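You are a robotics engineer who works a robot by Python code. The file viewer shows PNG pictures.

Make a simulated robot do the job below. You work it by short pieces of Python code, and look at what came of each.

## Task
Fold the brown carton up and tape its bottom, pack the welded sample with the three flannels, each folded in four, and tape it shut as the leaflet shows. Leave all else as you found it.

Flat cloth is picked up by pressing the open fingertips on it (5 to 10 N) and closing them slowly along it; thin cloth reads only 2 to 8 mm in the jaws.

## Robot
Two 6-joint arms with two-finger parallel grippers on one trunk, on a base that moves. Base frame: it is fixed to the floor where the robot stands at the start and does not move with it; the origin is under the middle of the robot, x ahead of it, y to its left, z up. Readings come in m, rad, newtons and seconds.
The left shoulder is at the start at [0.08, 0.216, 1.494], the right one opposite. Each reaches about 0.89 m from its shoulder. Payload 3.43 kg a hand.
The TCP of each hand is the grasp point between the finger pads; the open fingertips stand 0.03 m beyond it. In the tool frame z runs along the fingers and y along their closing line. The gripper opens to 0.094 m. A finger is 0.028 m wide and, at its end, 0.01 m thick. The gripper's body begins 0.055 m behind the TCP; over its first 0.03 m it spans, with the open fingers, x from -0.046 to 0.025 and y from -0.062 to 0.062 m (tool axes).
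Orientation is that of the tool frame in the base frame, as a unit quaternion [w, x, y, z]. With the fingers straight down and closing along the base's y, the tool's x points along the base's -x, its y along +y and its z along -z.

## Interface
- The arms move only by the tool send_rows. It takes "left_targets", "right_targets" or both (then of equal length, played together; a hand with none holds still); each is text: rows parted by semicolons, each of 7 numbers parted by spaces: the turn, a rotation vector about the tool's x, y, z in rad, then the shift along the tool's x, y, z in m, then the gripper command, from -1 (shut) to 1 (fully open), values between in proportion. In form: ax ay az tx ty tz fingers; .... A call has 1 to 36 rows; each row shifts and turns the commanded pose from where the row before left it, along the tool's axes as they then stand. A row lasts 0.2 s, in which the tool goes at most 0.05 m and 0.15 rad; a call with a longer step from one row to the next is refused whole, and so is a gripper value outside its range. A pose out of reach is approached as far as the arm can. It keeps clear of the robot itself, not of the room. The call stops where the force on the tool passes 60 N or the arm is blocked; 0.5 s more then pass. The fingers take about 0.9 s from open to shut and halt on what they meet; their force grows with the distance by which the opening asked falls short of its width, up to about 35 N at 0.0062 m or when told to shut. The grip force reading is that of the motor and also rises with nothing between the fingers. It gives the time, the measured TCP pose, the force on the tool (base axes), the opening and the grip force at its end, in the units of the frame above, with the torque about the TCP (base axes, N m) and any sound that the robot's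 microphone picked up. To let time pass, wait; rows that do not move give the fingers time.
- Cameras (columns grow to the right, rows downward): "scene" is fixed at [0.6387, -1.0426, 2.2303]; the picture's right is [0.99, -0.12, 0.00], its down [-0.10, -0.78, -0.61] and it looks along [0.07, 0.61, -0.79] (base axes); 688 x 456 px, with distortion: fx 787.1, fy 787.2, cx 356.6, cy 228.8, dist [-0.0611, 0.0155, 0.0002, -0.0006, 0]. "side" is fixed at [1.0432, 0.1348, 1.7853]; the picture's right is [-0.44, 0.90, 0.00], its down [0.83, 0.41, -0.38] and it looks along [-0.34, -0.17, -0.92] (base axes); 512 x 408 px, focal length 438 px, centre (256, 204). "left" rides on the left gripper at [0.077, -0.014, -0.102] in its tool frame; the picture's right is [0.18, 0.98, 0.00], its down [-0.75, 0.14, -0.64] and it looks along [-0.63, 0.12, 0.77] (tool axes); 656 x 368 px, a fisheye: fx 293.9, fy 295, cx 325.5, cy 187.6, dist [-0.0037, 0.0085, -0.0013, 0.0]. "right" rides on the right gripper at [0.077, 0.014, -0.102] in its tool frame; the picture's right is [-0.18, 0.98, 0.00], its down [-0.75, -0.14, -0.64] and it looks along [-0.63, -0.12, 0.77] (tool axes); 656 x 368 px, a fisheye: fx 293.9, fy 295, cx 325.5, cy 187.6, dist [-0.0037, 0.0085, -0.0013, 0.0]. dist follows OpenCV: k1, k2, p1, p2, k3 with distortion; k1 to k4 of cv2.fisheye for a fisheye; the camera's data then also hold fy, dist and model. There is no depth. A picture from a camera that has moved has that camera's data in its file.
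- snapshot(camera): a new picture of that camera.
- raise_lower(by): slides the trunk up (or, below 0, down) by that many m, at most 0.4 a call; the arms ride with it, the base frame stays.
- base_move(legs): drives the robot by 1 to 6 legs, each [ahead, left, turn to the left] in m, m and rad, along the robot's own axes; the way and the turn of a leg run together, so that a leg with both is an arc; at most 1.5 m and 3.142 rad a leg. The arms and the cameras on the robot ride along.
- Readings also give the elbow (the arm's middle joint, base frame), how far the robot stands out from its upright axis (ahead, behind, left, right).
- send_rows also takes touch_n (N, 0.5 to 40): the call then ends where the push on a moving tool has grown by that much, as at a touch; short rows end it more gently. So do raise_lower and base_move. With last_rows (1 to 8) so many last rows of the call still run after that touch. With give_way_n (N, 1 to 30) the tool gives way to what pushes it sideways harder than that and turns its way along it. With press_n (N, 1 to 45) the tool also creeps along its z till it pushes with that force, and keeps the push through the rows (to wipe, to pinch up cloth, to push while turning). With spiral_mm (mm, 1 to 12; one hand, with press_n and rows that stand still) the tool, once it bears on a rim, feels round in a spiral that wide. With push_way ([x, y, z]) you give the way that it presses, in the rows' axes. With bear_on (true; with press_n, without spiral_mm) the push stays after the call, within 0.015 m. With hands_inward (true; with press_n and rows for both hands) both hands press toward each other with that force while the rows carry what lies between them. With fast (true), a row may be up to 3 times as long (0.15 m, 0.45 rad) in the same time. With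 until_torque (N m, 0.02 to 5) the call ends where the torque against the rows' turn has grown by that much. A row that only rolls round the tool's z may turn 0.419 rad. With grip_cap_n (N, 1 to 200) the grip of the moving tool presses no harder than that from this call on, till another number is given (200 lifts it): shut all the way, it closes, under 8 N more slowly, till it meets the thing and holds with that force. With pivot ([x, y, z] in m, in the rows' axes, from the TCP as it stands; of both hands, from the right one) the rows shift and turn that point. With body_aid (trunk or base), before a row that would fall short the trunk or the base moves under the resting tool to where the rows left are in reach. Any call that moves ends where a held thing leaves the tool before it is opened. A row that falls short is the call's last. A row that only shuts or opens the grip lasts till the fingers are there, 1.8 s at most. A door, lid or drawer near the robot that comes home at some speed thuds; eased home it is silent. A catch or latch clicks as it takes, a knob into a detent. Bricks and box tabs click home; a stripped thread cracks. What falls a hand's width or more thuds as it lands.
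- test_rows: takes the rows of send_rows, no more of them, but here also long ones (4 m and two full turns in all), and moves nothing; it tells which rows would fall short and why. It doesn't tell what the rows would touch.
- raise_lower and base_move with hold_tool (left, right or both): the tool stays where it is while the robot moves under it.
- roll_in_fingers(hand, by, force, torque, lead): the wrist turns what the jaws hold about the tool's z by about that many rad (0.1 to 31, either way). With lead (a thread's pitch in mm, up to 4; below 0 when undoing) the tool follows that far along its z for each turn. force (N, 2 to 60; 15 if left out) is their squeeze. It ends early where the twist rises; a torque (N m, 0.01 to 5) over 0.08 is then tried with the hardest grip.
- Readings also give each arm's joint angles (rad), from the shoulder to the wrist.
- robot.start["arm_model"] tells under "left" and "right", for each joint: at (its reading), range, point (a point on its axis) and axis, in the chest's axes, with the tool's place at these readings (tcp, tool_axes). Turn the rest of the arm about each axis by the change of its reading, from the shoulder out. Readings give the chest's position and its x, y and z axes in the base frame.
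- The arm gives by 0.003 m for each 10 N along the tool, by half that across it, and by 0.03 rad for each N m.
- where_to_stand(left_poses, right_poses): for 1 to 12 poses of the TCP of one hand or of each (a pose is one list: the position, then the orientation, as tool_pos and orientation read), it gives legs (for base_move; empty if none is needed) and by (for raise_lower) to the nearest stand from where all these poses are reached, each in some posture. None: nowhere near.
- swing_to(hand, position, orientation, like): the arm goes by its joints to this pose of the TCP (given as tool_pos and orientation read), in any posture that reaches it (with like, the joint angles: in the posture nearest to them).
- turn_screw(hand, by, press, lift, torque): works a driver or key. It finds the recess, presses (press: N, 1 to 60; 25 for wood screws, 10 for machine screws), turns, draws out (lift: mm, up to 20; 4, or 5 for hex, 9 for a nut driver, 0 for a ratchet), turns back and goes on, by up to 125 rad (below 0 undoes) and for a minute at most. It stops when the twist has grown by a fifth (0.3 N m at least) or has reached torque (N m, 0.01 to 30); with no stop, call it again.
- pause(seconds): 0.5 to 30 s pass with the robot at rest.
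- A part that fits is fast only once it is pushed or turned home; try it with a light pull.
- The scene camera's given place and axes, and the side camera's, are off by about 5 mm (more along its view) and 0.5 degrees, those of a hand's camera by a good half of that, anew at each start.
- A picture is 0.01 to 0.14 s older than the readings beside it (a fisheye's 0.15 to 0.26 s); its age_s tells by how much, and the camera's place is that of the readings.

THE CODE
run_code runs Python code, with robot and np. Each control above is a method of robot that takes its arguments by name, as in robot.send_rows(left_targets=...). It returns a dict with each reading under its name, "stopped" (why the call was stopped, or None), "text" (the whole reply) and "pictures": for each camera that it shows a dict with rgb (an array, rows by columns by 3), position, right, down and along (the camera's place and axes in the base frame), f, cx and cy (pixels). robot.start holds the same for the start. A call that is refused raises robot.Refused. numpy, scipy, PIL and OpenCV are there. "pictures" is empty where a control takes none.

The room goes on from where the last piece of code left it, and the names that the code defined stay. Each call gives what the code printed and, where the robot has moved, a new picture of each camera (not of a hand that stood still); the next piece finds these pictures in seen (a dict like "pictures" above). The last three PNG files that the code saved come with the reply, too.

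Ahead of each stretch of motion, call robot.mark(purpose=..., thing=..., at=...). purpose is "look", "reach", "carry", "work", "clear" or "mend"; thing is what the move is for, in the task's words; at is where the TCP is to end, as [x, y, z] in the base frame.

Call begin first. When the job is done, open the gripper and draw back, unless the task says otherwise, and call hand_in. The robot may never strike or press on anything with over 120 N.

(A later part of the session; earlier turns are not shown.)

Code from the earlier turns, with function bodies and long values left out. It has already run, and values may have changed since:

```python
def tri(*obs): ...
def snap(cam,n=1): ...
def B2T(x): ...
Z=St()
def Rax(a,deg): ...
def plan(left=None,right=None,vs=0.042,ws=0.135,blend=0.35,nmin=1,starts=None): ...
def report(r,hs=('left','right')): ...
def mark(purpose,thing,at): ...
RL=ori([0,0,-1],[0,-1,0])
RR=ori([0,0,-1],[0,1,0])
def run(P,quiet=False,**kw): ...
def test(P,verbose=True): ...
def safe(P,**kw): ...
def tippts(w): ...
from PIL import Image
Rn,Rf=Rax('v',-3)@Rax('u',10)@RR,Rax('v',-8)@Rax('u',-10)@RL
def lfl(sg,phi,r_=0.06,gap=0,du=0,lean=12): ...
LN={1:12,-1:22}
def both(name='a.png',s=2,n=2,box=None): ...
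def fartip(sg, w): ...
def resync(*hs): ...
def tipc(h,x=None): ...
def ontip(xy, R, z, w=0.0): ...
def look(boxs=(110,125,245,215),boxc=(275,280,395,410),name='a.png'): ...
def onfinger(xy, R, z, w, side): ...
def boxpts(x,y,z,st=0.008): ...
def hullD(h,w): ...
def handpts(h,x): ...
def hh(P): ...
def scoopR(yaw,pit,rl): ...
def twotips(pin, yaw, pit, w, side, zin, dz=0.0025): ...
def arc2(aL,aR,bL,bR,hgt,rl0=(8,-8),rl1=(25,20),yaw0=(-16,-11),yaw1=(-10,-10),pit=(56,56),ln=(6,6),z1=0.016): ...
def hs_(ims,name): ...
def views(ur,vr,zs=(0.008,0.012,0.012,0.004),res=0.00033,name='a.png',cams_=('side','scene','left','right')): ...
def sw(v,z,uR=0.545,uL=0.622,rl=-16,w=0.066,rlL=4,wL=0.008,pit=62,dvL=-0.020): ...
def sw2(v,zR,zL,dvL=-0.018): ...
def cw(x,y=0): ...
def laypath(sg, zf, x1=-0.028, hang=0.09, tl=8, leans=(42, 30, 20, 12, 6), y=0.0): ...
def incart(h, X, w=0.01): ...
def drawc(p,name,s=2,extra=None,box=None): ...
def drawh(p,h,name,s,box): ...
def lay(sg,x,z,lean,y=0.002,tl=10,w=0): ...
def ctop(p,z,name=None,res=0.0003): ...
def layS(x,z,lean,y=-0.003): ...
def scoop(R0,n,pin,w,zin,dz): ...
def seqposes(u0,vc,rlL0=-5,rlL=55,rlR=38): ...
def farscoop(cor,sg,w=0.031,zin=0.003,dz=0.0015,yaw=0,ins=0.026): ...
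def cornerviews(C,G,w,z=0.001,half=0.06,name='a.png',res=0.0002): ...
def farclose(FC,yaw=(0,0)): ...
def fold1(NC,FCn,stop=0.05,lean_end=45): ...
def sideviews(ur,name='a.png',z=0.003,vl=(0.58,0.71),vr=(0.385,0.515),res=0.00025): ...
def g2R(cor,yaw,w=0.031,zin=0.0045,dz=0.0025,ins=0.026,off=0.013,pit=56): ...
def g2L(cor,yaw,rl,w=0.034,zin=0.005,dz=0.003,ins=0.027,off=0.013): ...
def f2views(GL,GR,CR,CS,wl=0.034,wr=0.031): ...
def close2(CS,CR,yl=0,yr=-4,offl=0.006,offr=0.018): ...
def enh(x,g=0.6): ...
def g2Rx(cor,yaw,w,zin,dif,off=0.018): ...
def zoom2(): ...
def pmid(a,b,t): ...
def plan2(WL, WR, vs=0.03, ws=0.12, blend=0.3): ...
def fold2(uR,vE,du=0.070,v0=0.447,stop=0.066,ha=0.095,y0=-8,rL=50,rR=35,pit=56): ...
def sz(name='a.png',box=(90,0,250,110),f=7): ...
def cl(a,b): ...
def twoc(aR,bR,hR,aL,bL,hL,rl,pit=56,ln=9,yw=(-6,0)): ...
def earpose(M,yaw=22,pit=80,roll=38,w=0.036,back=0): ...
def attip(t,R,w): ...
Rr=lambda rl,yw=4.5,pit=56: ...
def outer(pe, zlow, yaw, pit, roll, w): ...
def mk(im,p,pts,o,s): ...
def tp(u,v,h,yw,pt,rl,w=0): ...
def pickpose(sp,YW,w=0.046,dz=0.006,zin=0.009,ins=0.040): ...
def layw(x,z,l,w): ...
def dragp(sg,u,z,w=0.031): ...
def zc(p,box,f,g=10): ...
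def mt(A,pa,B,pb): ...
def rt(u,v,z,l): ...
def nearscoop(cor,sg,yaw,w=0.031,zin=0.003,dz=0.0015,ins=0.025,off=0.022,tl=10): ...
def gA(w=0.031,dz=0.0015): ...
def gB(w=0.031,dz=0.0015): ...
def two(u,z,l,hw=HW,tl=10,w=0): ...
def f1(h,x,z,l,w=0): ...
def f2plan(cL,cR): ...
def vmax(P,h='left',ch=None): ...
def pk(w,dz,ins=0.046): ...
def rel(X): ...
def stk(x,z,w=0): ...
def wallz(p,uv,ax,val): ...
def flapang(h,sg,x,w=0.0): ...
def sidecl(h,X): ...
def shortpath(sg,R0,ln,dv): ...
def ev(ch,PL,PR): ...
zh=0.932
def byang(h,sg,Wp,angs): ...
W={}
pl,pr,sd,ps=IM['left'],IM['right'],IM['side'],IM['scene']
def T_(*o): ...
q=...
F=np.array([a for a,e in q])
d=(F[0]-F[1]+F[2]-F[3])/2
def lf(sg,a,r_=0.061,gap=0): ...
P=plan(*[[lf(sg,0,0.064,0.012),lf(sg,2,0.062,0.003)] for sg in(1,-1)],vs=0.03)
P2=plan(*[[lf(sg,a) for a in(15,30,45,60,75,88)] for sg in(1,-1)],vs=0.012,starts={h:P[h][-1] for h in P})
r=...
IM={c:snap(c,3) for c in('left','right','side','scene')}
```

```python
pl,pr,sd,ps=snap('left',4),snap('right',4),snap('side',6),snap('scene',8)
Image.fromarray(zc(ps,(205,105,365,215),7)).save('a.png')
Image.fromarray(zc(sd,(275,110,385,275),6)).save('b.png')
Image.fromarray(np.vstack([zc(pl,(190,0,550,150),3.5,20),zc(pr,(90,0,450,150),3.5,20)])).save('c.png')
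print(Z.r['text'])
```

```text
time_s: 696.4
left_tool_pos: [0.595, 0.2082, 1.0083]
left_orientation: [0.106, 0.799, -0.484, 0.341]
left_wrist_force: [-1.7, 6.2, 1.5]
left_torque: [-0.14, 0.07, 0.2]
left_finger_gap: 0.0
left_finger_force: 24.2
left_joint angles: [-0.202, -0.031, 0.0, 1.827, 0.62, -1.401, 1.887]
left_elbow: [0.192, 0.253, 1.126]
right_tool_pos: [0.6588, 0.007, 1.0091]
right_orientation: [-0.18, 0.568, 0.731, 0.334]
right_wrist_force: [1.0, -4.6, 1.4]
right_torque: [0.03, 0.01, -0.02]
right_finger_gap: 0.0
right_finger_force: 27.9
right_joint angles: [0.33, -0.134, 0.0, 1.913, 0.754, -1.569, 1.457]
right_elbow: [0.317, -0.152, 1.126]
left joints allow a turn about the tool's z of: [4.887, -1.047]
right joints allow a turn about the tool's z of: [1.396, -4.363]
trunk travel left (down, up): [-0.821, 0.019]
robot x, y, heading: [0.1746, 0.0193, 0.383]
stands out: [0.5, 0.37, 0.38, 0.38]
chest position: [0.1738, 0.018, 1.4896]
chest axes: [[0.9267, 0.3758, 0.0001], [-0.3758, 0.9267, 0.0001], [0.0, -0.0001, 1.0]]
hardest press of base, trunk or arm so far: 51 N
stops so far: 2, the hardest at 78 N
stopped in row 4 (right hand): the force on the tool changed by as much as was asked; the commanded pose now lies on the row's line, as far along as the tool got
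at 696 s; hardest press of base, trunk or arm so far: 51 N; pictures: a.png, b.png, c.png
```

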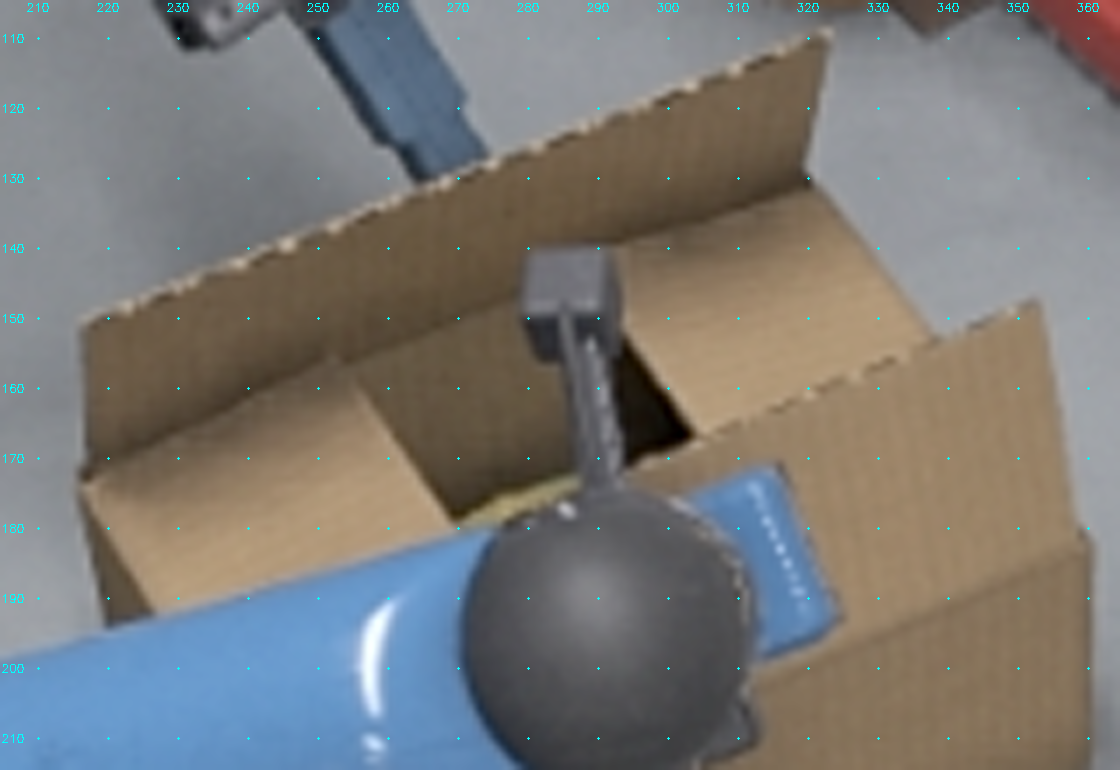

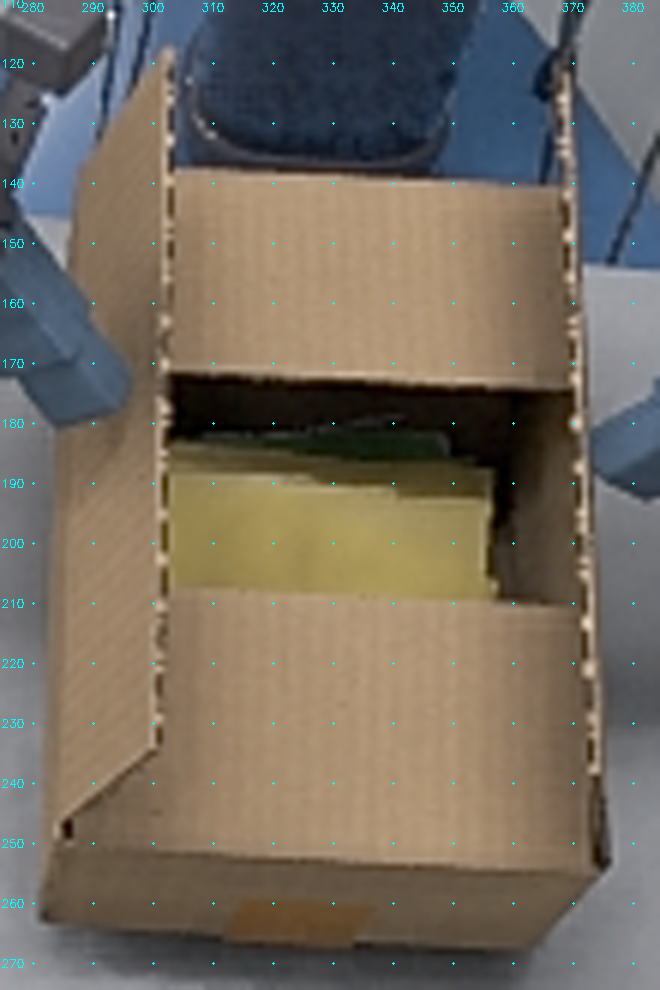

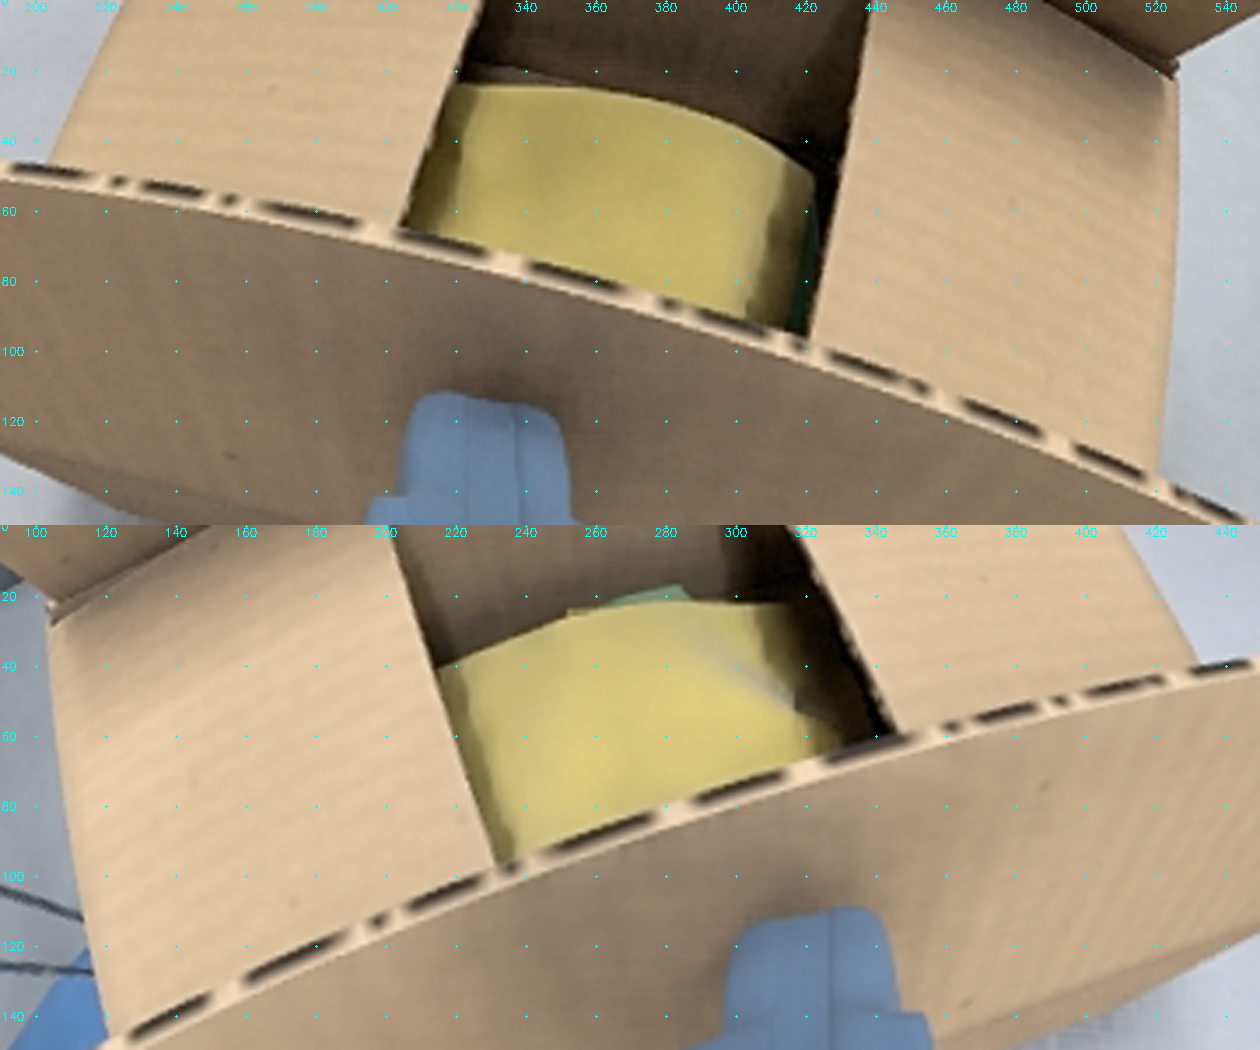

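```python
q=[T_((pl,(119,42)),(ps,(323,109)),(sd,(373.5,238.5))),T_((pl,(593,174)),(ps,(216.5,151)),(sd,(368,119))),T_((pr,(522,30)),(ps,(353,147.5)),(sd,(301,233.5))),T_((pr,(58.5,186)),(sd,(302.7,117.5)))]
F=np.array([a for a,e in q]); d=(F[0]-F[1]+F[2]-F[3])/2; print(F.round(4),[e for a,e in q])
print(F.mean(0).round(4),np.degrees(np.arctan2(d[1],d[0])).round(2))
CC=F.mean(0)[:2].copy(); CY=float(np.degrees(np.arctan2(d[1],d[0])))
P2=plan(*[[lf(sg,a) for a in(22,32,45,60,75,88)] for sg in(1,-1)],vs=0.010); print(hh(P2).min())
mark('work','long flaps of the carton',P2['right'][-1][0])
r=safe(P2,touch_n=12)
IM={c:snap(c,3) for c in('left','right','side','scene')}
drawc(IM['scene'],'a.png',5,box=(190,80,390,280)); drawc(IM['side'],'c.png',4,box=(240,60,430,300)); both('b.png',2,2)
```

```text
[[ 0.7565 -0.0463  1.0194]
 [ 0.5012 -0.0575  1.0207]
 [ 0.7613 -0.1798  1.0207]
 [ 0.5126 -0.191   1.0249]] [[0.0004, 0.0004, 0.0004], [0.0001, 0.0005, 0.0006], [0.0005, 0.0009, 0.0009], [0.0005, 0.0005]]
[ 0.6329 -0.1187  1.0214] 2.55
0.015
t=697.6 stopped=stopped in row 3 (left hand): the force on the tool changed by as much as was asked; the commanded pose now lies on the row's line, as far along as the tool got
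 l p=[ 0.6295 -0.0125  1.0098] F=[-0.   5.1  1.5] T=[-0.05  0.19  0.23] gap=0.0000 fg=25.0 q=[-0.2  -0.03  1.83  0.62 -1.41  1.88]
 r p=[ 0.6201 -0.2232  1.0089] F=[-0.7 -3.5  0.6] T=[-0.04 -0.09 -0.16] gap=0.0000 fg=27.4 q=[ 0.33 -0.13  1.91  0.76 -1.58  1.45]
 left joints allow a turn about the tool's z of: [4.887, -1.047] | right joints allow a turn about the tool's z of: [1.571, -4.363] | hardest press of base, trunk or arm so far: 51 N | stops so far: 2, the hardest at 78 N | stopped in row 3 (left hand): the force on the tool changed by as much as was asked; the commanded pose now lies on the row's line, as far along as the tool got
at 698 s; hardest press of base, trunk or arm so far: 51 N; pictures: scene, side, a.png, c.png, b.png
```

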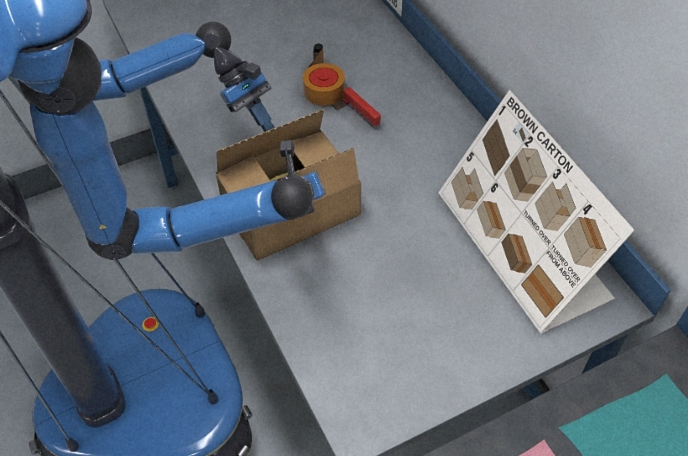

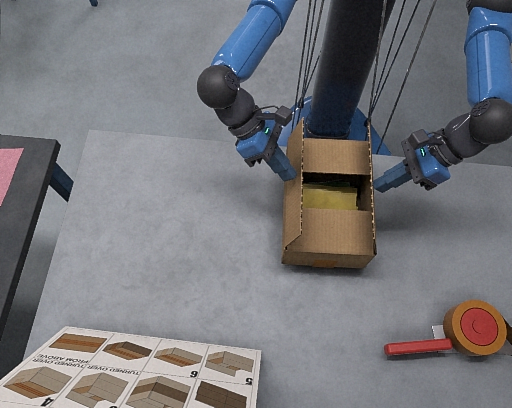

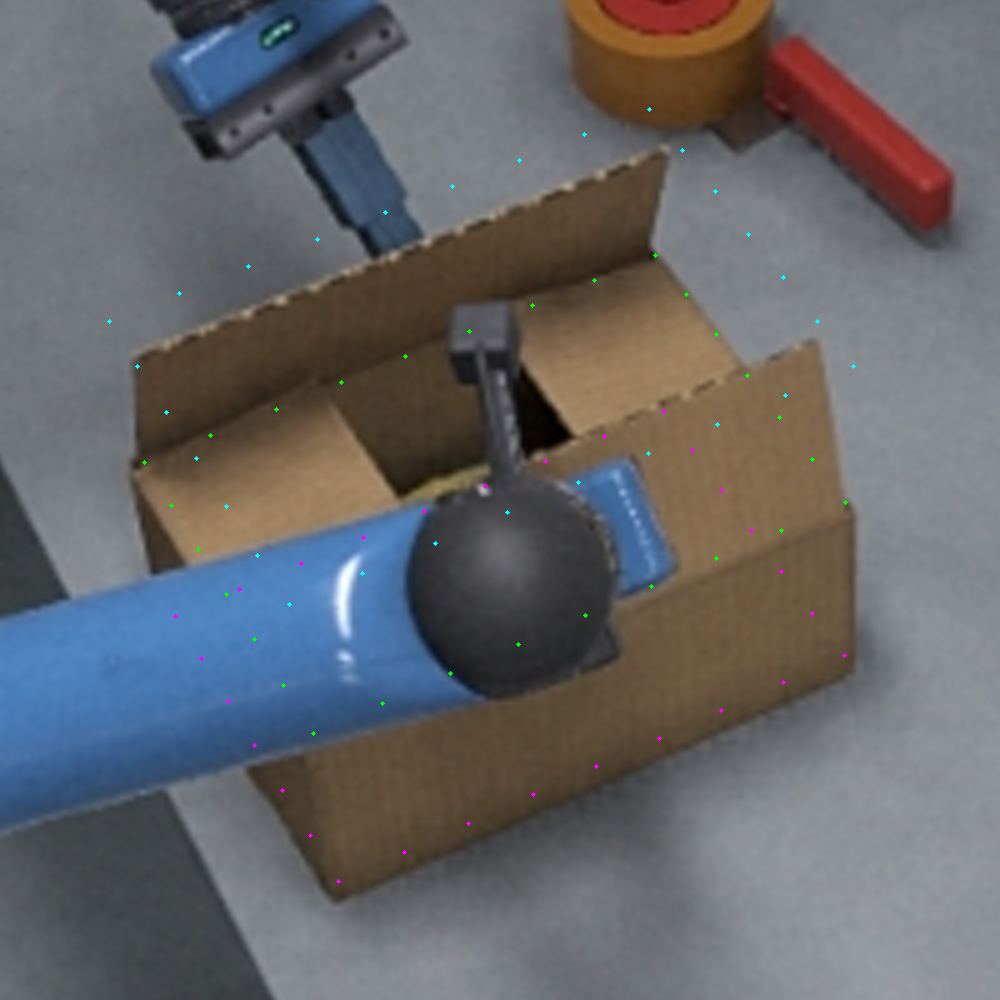

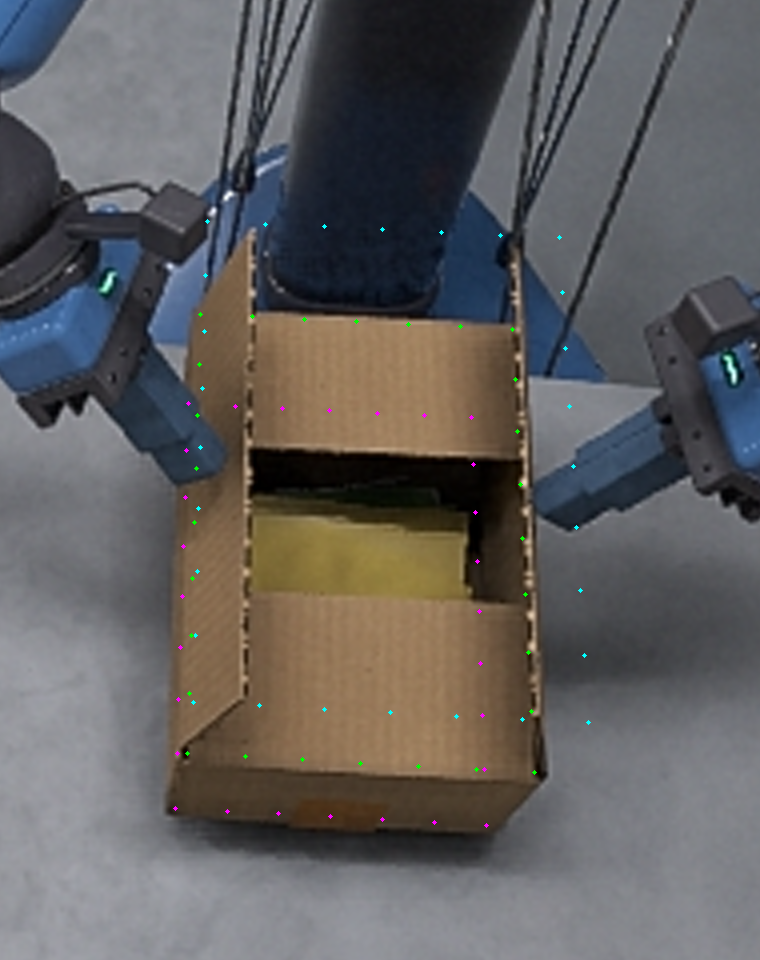

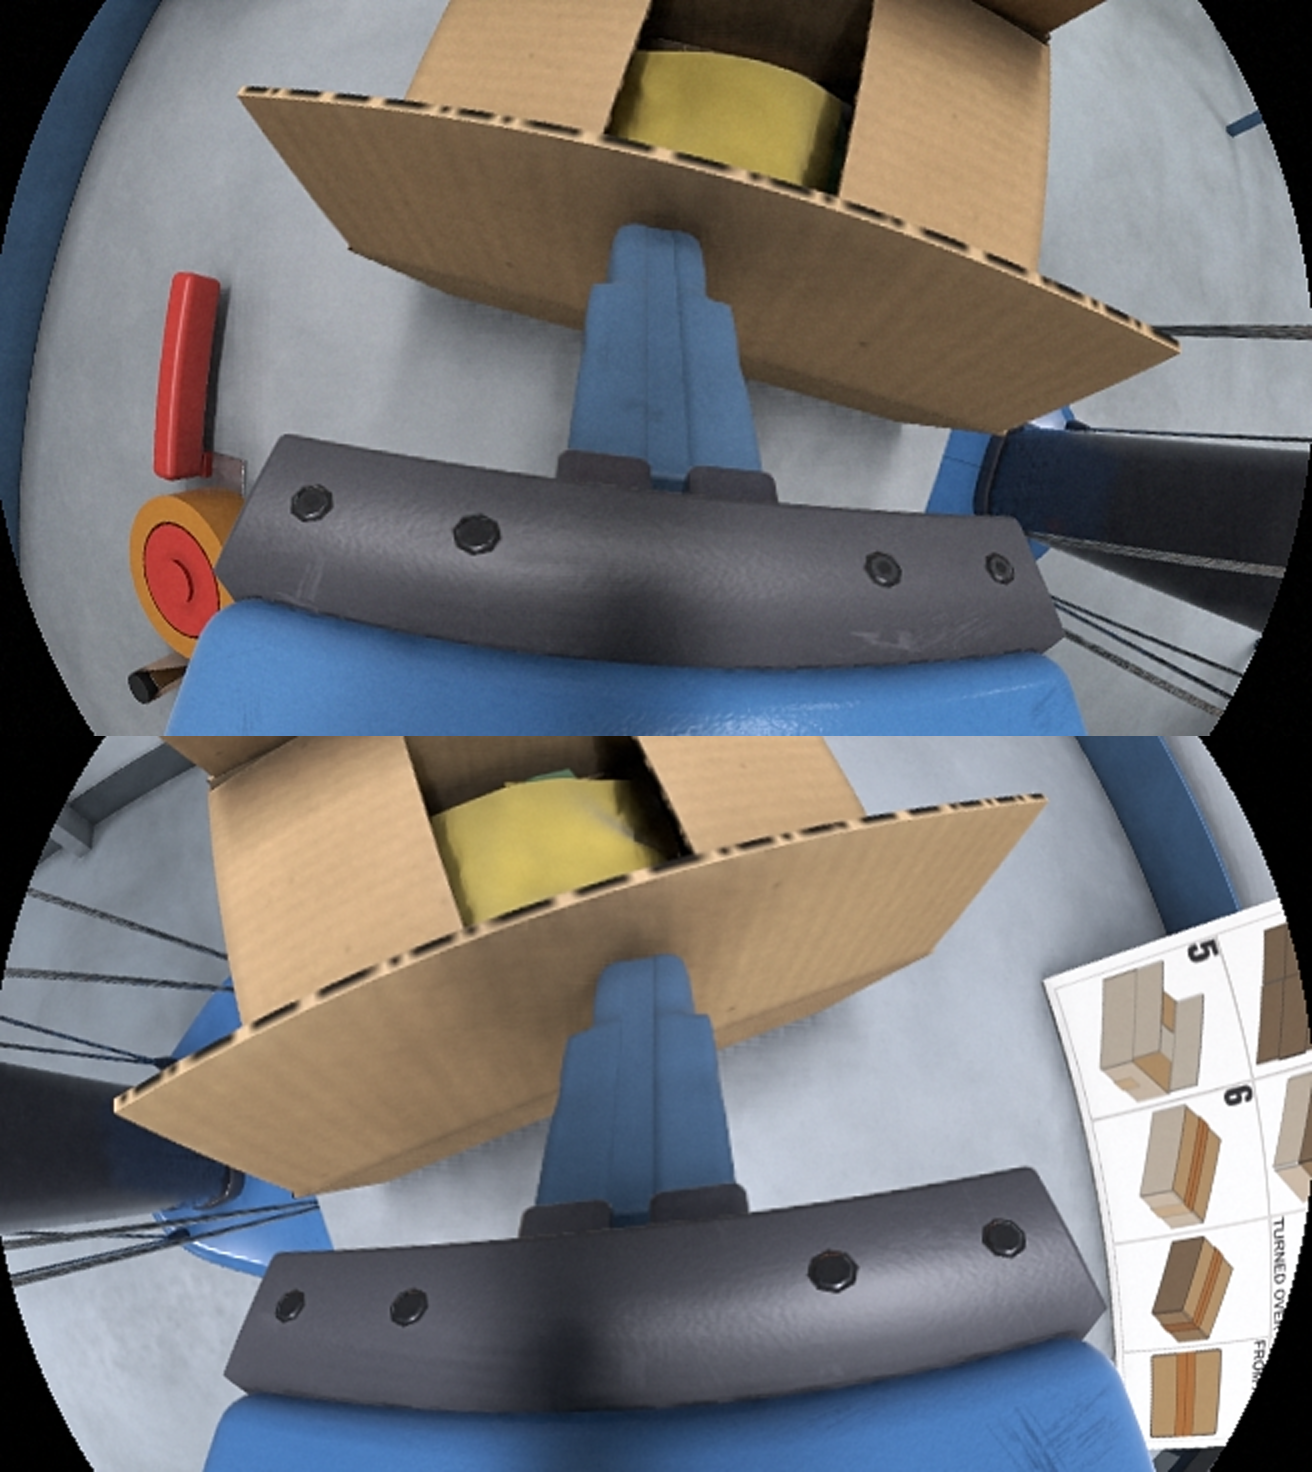

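```python
def wz(p,uv,ax,val): return wallz(p,uv,ax,val)
# pictures at t=693 (fixed cameras): near flap inner-left corner, far flap inner-left corner
X,e=tri((ps,(190+312/5-0.4,80+375/5-0.4)),(sd,(240+528/4-0.4,60+458/4-0.4))); print('near tip',(Rax('z',-CY)@(B2T(X)-[*CC,0])).round(4),e)
print('near tip on wall plane',wz(ps,(252,154.6),1,0.085))
print('now near tip',wz(ps,(252.5,155.5),1,0.085),'near hinge',wz(ps,(217,173),1,0.085),'far hinge',wz(ps,(320,130.5),1,0.085),'far edge',wz(ps,(293,139.5),1,0.085))
# depth reached by the fingertips at the overbend
for h,sg,p in(('left',1,[0.7283,-0.1119,0.9048]),('right',-1,[0.532,-0.1203,0.9094])):
    R=Rax('z',1.36)@(Rf if sg>0 else Rn); A=(np.array(p)+tippts(0)@R.T-[0.6335,-0.117,0])@Rax('z',1.9)
    a=0.13-sg*A[:,0]; b=A[:,2]-zh; print(h,np.degrees(np.arctan2(a,b)).max().round(1),np.hypot(a,b)[np.argmax(np.arctan2(a,b))].round(4))
for t in Z.log:
    if 'time_s' in t:
        tt=float(t.split('time_s:')[1].split()[0])
        if 95<tt<175: 
            L=t.split('\n'); print(tt,[l.split(':')[1].strip() for l in L if l.startswith(('left_tool_pos','right_tool_pos','left_wrist_force','right_wrist_force'))])
```

```text
near tip [-0.0438  0.09    0.9422] [0.0001, 0.0001]
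near tip on wall plane [-0.0456  0.085   0.948 ]
now near tip [-0.0447  0.085   0.9446] near hinge [-0.132   0.085   0.9351] far hinge [0.1253 0.085  0.9375] far edge [0.0562 0.085  0.9435]
left 157.9 0.0568
right 158.5 0.0539
96.7 ['[0.747, 0.1202, 1.0973]', '[-0.3, -0.1, -0.3]', '[0.6881, -0.1286, 1.1797]', '[-0.4, 0.2, -1.2]']
100.1 ['[0.6112, 0.1586, 1.0974]', '[-0.7, -0.9, 1.8]', '[0.688, -0.1287, 1.1798]', '[-0.7, 0.1, -1.2]']
101.1 ['[0.6114, 0.1578, 1.0975]', '[-1.2, -0.9, 0.8]', '[0.688, -0.1287, 1.1797]', '[-0.5, 0.2, -1.1]']
103.8 ['[0.5993, 0.1869, 1.096]', '[-1.2, -0.7, 1.6]', '[0.6864, -0.0464, 1.0958]', '[-0.2, -1.2, 0.6]']
105.7 ['[0.6043, 0.1729, 1.1019]', '[-2.5, 4.6, -0.7]', '[0.6812, -0.0318, 1.1022]', '[0.2, -3.6, 1.1]']
108.9 ['[0.5676, 0.0594, 1.1439]', '[2.3, 1.3, 5.9]', '[0.7419, 0.0821, 1.1458]', '[-0.2, 1.2, 0.0]']
111.5 ['[0.7376, 0.0712, 1.0639]', '[0.0, -0.7, 1.1]', '[0.5868, -0.0338, 1.0683]', '[-0.2, -0.6, 1.4]']
115.5 ['[0.7417, 0.0757, 0.9919]', '[-1.9, -3.1, 3.2]', '[0.5794, -0.0368, 0.9944]', '[2.1, 2.7, 3.0]']
118.6 ['[0.5815, 0.1307, 1.1555]', '[-0.2, 0.3, 0.5]', '[0.7327, -0.0991, 1.1545]', '[-2.1, 0.9, 0.2]']
119.8 ['[0.5933, 0.1244, 1.0967]', '[0.1, 0.6, 0.2]', '[0.7201, -0.0885, 1.096]', '[1.4, -0.6, 1.0]']
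124.8 ['[0.64, 0.0488, 1.063]', '[-1.1, 3.6, 3.6]', '[0.673, -0.0139, 1.0627]', '[1.6, -4.2, 6.9]']
128.4 ['[0.5763, 0.0549, 1.1605]', '[0.2, 1.2, 0.0]', '[0.7965, -0.3267, 1.1483]', '[-1.4, 0.3, -0.1]']
134.4 ['[0.4031, 0.5479, 1.1606]', '[-1.0, 0.4, -0.4]', '[0.8161, 0.4285, 0.859]', '[-2.0, -0.5, 1.5]']
135.7 ['[0.404, 0.5485, 1.1603]', '[-1.1, 0.2, 0.5]', '[0.8164, 0.4271, 0.9292]', '[-0.8, -1.0, -5.3]']
142.9 ['[0.3736, 0.416, 1.1507]', '[0.1, 0.3, 0.4]', '[0.5513, 0.676, 1.2414]', '[1.4, 1.2, -2.6]']
147.3 ['[0.5833, -0.0065, 1.1242]', '[-1.2, 0.7, -0.2]', '[0.8713, 0.1442, 1.1454]', '[-0.7, 0.8, -2.3]']
150.8 ['[0.5835, -0.0085, 1.0561]', '[0.2, -3.6, 12.2]', '[0.8705, 0.1434, 1.1463]', '[-0.8, 0.5, -2.5]']
152.2 ['[0.5836, -0.0079, 1.0554]', '[0.0, -3.2, 11.3]', '[0.8509, 0.1379, 1.1471]', '[4.1, 2.9, -3.1]']
156.6 ['[0.583, -0.0075, 1.0541]', '[-0.2, -1.3, 7.2]', '[0.6454, 0.0151, 1.2056]', '[2.7, 1.1, 2.2]']
159.9 ['[0.5829, -0.0076, 1.054]', '[-0.1, -1.7, 6.9]', '[0.8347, 0.1266, 1.1914]', '[-1.3, 0.0, 2.5]']
165.5 ['[0.5859, -0.0114, 1.0541]', '[-0.8, 0.2, 1.2]', '[0.8966, 0.1548, 1.1101]', '[3.5, 3.0, 5.5]']
168.6 ['[0.5861, -0.0109, 1.0542]', '[-0.5, 0.3, 0.8]', '[0.9272, 0.1758, 1.0963]', '[0.5, 0.8, -2.5]']
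170.3 ['[0.5871, -0.0109, 1.0538]', '[-0.7, 0.1, 11.4]', '[0.9146, 0.1673, 1.0946]', '[5.6, 3.1, -1.7]']
172.1 ['[0.5868, -0.011, 1.0538]', '[-0.7, 0.0, 11.4]', '[0.9078, 0.1651, 1.1222]', '[3.8, 2.4, -4.8]']
at 698 s; hardest press of base, trunk or arm so far: 51 N; pictures: none, as the robot has not moved
```

```python
W={h:[lf(sg,6,0.062,0.002),lf(sg,0,0.064,0.012),(np.r_[lf(sg,0,0.064,0.014)[0][:2],1.07],lf(sg,0)[1],-1)] for h,sg in(('left',1),('right',-1))}
P=plan(W['left'],W['right'],vs=0.024)
mark('mend','short flaps of the carton',P['right'][-1][0])
r=safe(P)
pl,pr,sd,ps=snap('left',3),snap('right',3),snap('side',5),snap('scene',6)
Image.fromarray(zc(ps,(200,90,380,230),6)).save('a.png')
Image.fromarray(zc(sd,(275,105,400,275),6)).save('b.png')
Image.fromarray(np.vstack([zc(pl,(140,0,560,200),3,20),zc(pr,(90,0,510,200),3,20)])).save('c.png')
```

```text
t=699.0 stopped=None
 l p=[0.6267 0.0168 1.0691] F=[-0.5 -0.7 -0.1] T=[ 0.07 -0.02  0.13] gap=0.0000 fg=24.3 q=[-0.1  -0.02  1.99  0.68 -1.6   1.92] dev=[-0.8 -2.  -0.9] 0.007
 r p=[ 0.6202 -0.2551  1.0681] F=[-0.1  1.  -0.6] T=[ 0.25  0.15 -0.13] gap=0.0000 fg=27.7 q=[ 0.45 -0.07  2.02  0.84 -1.77  1.51] dev=[-0.6  1.4 -1.9] 0.009
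 left joints allow a turn about the tool's z of: [4.887, -1.047] | right joints allow a turn about the tool's z of: [1.396, -4.363] | hardest press of base, trunk or arm so far: 51 N | stops so far: 2, the hardest at 78 N
at 699 s; hardest press of base, trunk or arm so far: 51 N; pictures: scene, right, left, side, a.png, b.png, c.png
```

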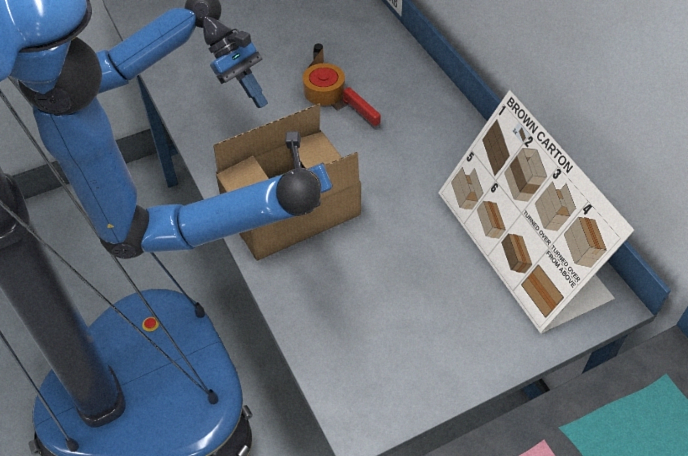

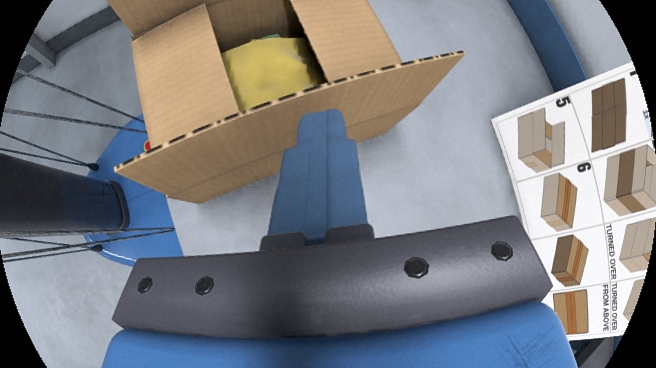

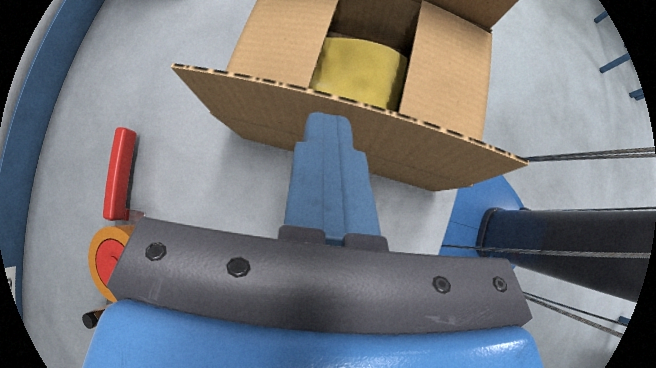

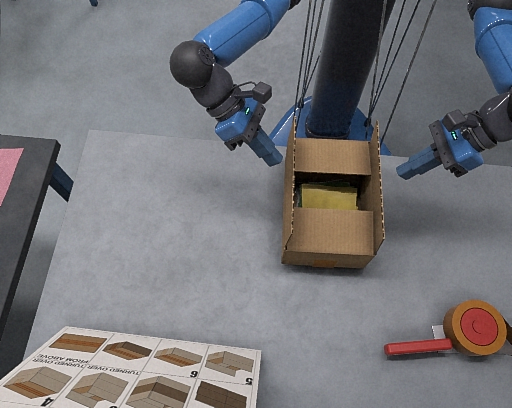

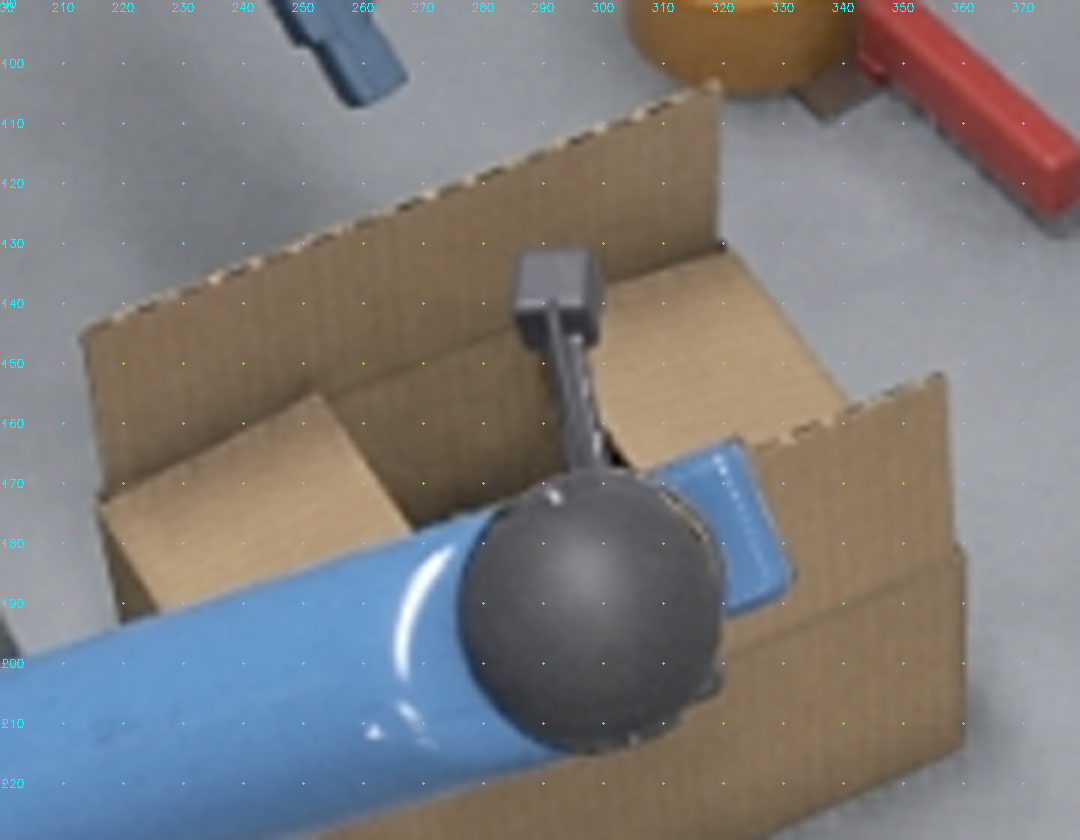

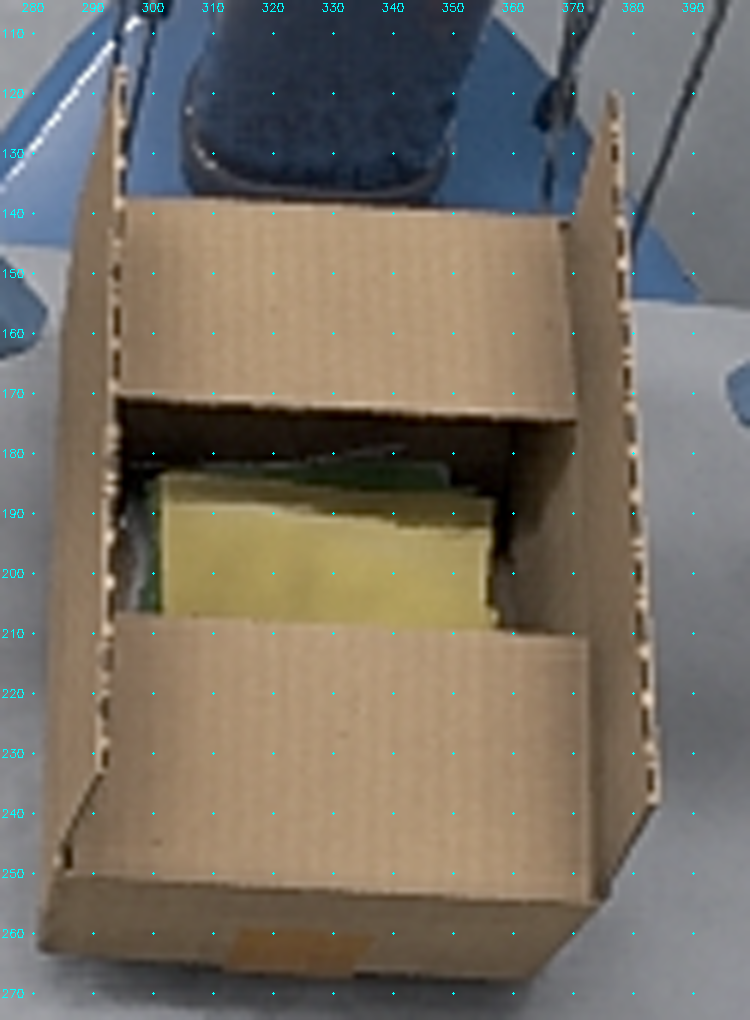

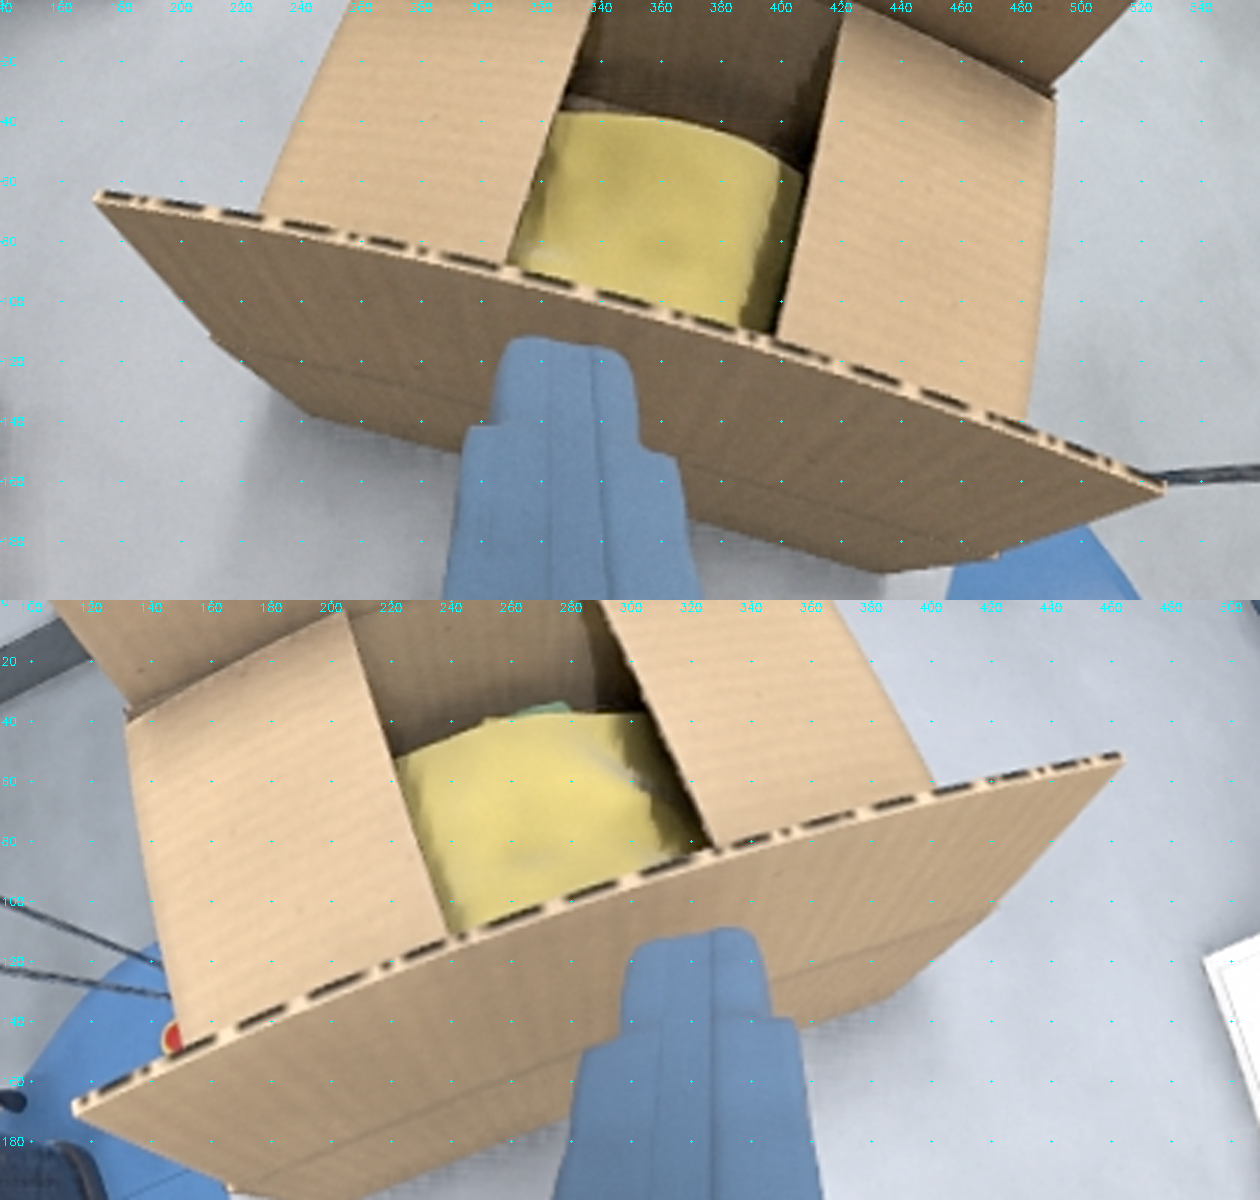

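```python
q=[T_((pl,(171.5,65)),(ps,(319.3,103.3)),(sd,(383.7,238.3))),T_((pl,(528,161.5)),(ps,(213.3,144.7)),(sd,(376.3,119.7))),T_((pr,(464,52)),(ps,(356.5,151.7)),(sd,(291.5,233))),T_((pr,(114,168.5)),(sd,(294.3,115.7)))]
F=np.array([a for a,e in q]); d=(F[0]-F[1]+F[2]-F[3])/2; print(F.round(4),[e for a,e in q])
CC=F.mean(0)[:2].copy(); CY=float(np.degrees(np.arctan2(d[1],d[0]))); print(CC,CY)
def rc(*o): a,e=T_(*o); return (Rax('z',-CY)@(a-[*CC,0])).round(4),e
print('rim',[(Rax('z',-CY)@(a-[*CC,0])).round(4) for a in F])
print('near tip L',rc((pr,(204.5,3.5)),(ps,(252.3,155)),(sd,(370.7,174.5))))
print('near hinge L',rc((pr,(132,41)),(ps,(216.3,174.5))))
print('far hinge L',rc((ps,(320.5,131)),(sd,(373,254.7))))
print('far tip L', wallz(sd,(372.3,210.5),1,0.084), wallz(ps,(300,137.5),1,0.084),wallz(ps,(318,131.3),1,0.084))
print('far hinge R',rc((pr,(422.5,101)),(ps,(360.3,182))),'near hinge R',wallz(pl,(491.5,31),2,0.9355))
zz_=0.9355
for p,uv in((pl,(486,100)),(pl,(235,55)),(pl,(255,0.5)),(pr,(138,80)),(pr,(400,60)),(pr,(368,2))): print(wallz(p,uv,2,zz_))
```

```text
[[ 0.7554 -0.0293  1.0228]
 [ 0.5016 -0.0409  1.0238]
 [ 0.7621 -0.1964  1.0229]
 [ 0.5115 -0.208   1.0278]] [[0.0009, 0.0001, 0.0009], [0.0008, 0.0002, 0.0009], [0.0008, 0.001, 0.0004], [0.0009, 0.0009]]
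[ 0.6326 -0.1187] 2.637473903711646
rim [array([0.1268, 0.0836, 1.0228]), array([-0.1274,  0.0837,  1.0238]), array([ 0.1258, -0.0836,  1.0229]), array([-0.1252, -0.0837,  1.0278])]
near tip L (array([-0.043 ,  0.0887,  0.942 ]), [0.0004, 0.0004, 0.0008])
near hinge L (array([-0.1328,  0.0897,  0.9284]), [0.0014, 0.0014])
far hinge L (array([0.1304, 0.089 , 0.9289]), [0.0014, 0.0014])
far tip L [0.0461 0.084  0.9553] [0.0739 0.084  0.9419] [0.1201 0.084  0.9384]
far hinge R (array([ 0.1312, -0.0908,  0.9306]), [0.001, 0.001]) near hinge R [-0.1315 -0.0874  0.9355]
[-0.131   0.0039  0.9355]
[0.1247 0.0286 0.9355]
[ 0.1299 -0.0427  0.9355]
[-0.1304  0.0316  0.9355]
[ 0.1268 -0.0421  0.9355]
[0.128  0.0391 0.9355]
at 699 s; hardest press of base, trunk or arm so far: 51 N; pictures: none, as the robot has not moved
```

```python
import linecache
IM={c:snap(c,3) for c in('left','right','side','scene')}
drawc(IM['scene'],'a.png',5,box=(190,80,390,280)); drawc(IM['side'],'c.png',4,box=(240,60,430,300)); both('b.png',2,2)
print(Rf.round(3),Rn.round(3),RL.round(3),RR.round(3),LN)
report(Z.r)
import time
```

```text
[[-0.024 -0.99   0.137]
 [-0.985  0.    -0.174]
 [ 0.172 -0.139 -0.975]] [[-0.009  0.999  0.052]
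 [ 0.985  0.     0.174]
 [ 0.173  0.052 -0.983]] [[ 0. -1.  0.]
 [-1. -0.  0.]
 [ 0. -0. -1.]] [[ 0.  1.  0.]
 [ 1. -0.  0.]
 [ 0.  0. -1.]] {1: 12, -1: 22}
t=699.0 stopped=None
 l p=[0.6267 0.0168 1.0691] F=[-0.5 -0.7 -0.1] T=[ 0.07 -0.02  0.13] gap=0.0000 fg=24.3 q=[-0.1  -0.02  1.99  0.68 -1.6   1.92] dev=[-0.8 -2.  -0.9] 0.007
 r p=[ 0.6202 -0.2551  1.0681] F=[-0.1  1.  -0.6] T=[ 0.25  0.15 -0.13] gap=0.0000 fg=27.7 q=[ 0.45 -0.07  2.02  0.84 -1.77  1.51] dev=[-0.6  1.4 -1.9] 0.009
 left joints allow a turn about the tool's z of: [4.887, -1.047] | right joints allow a turn about the tool's z of: [1.396, -4.363] | hardest press of base, trunk or arm so far: 51 N | stops so far: 2, the hardest at 78 N
at 699 s; hardest press of base, trunk or arm so far: 51 N; pictures: a.png, c.png, b.png
```

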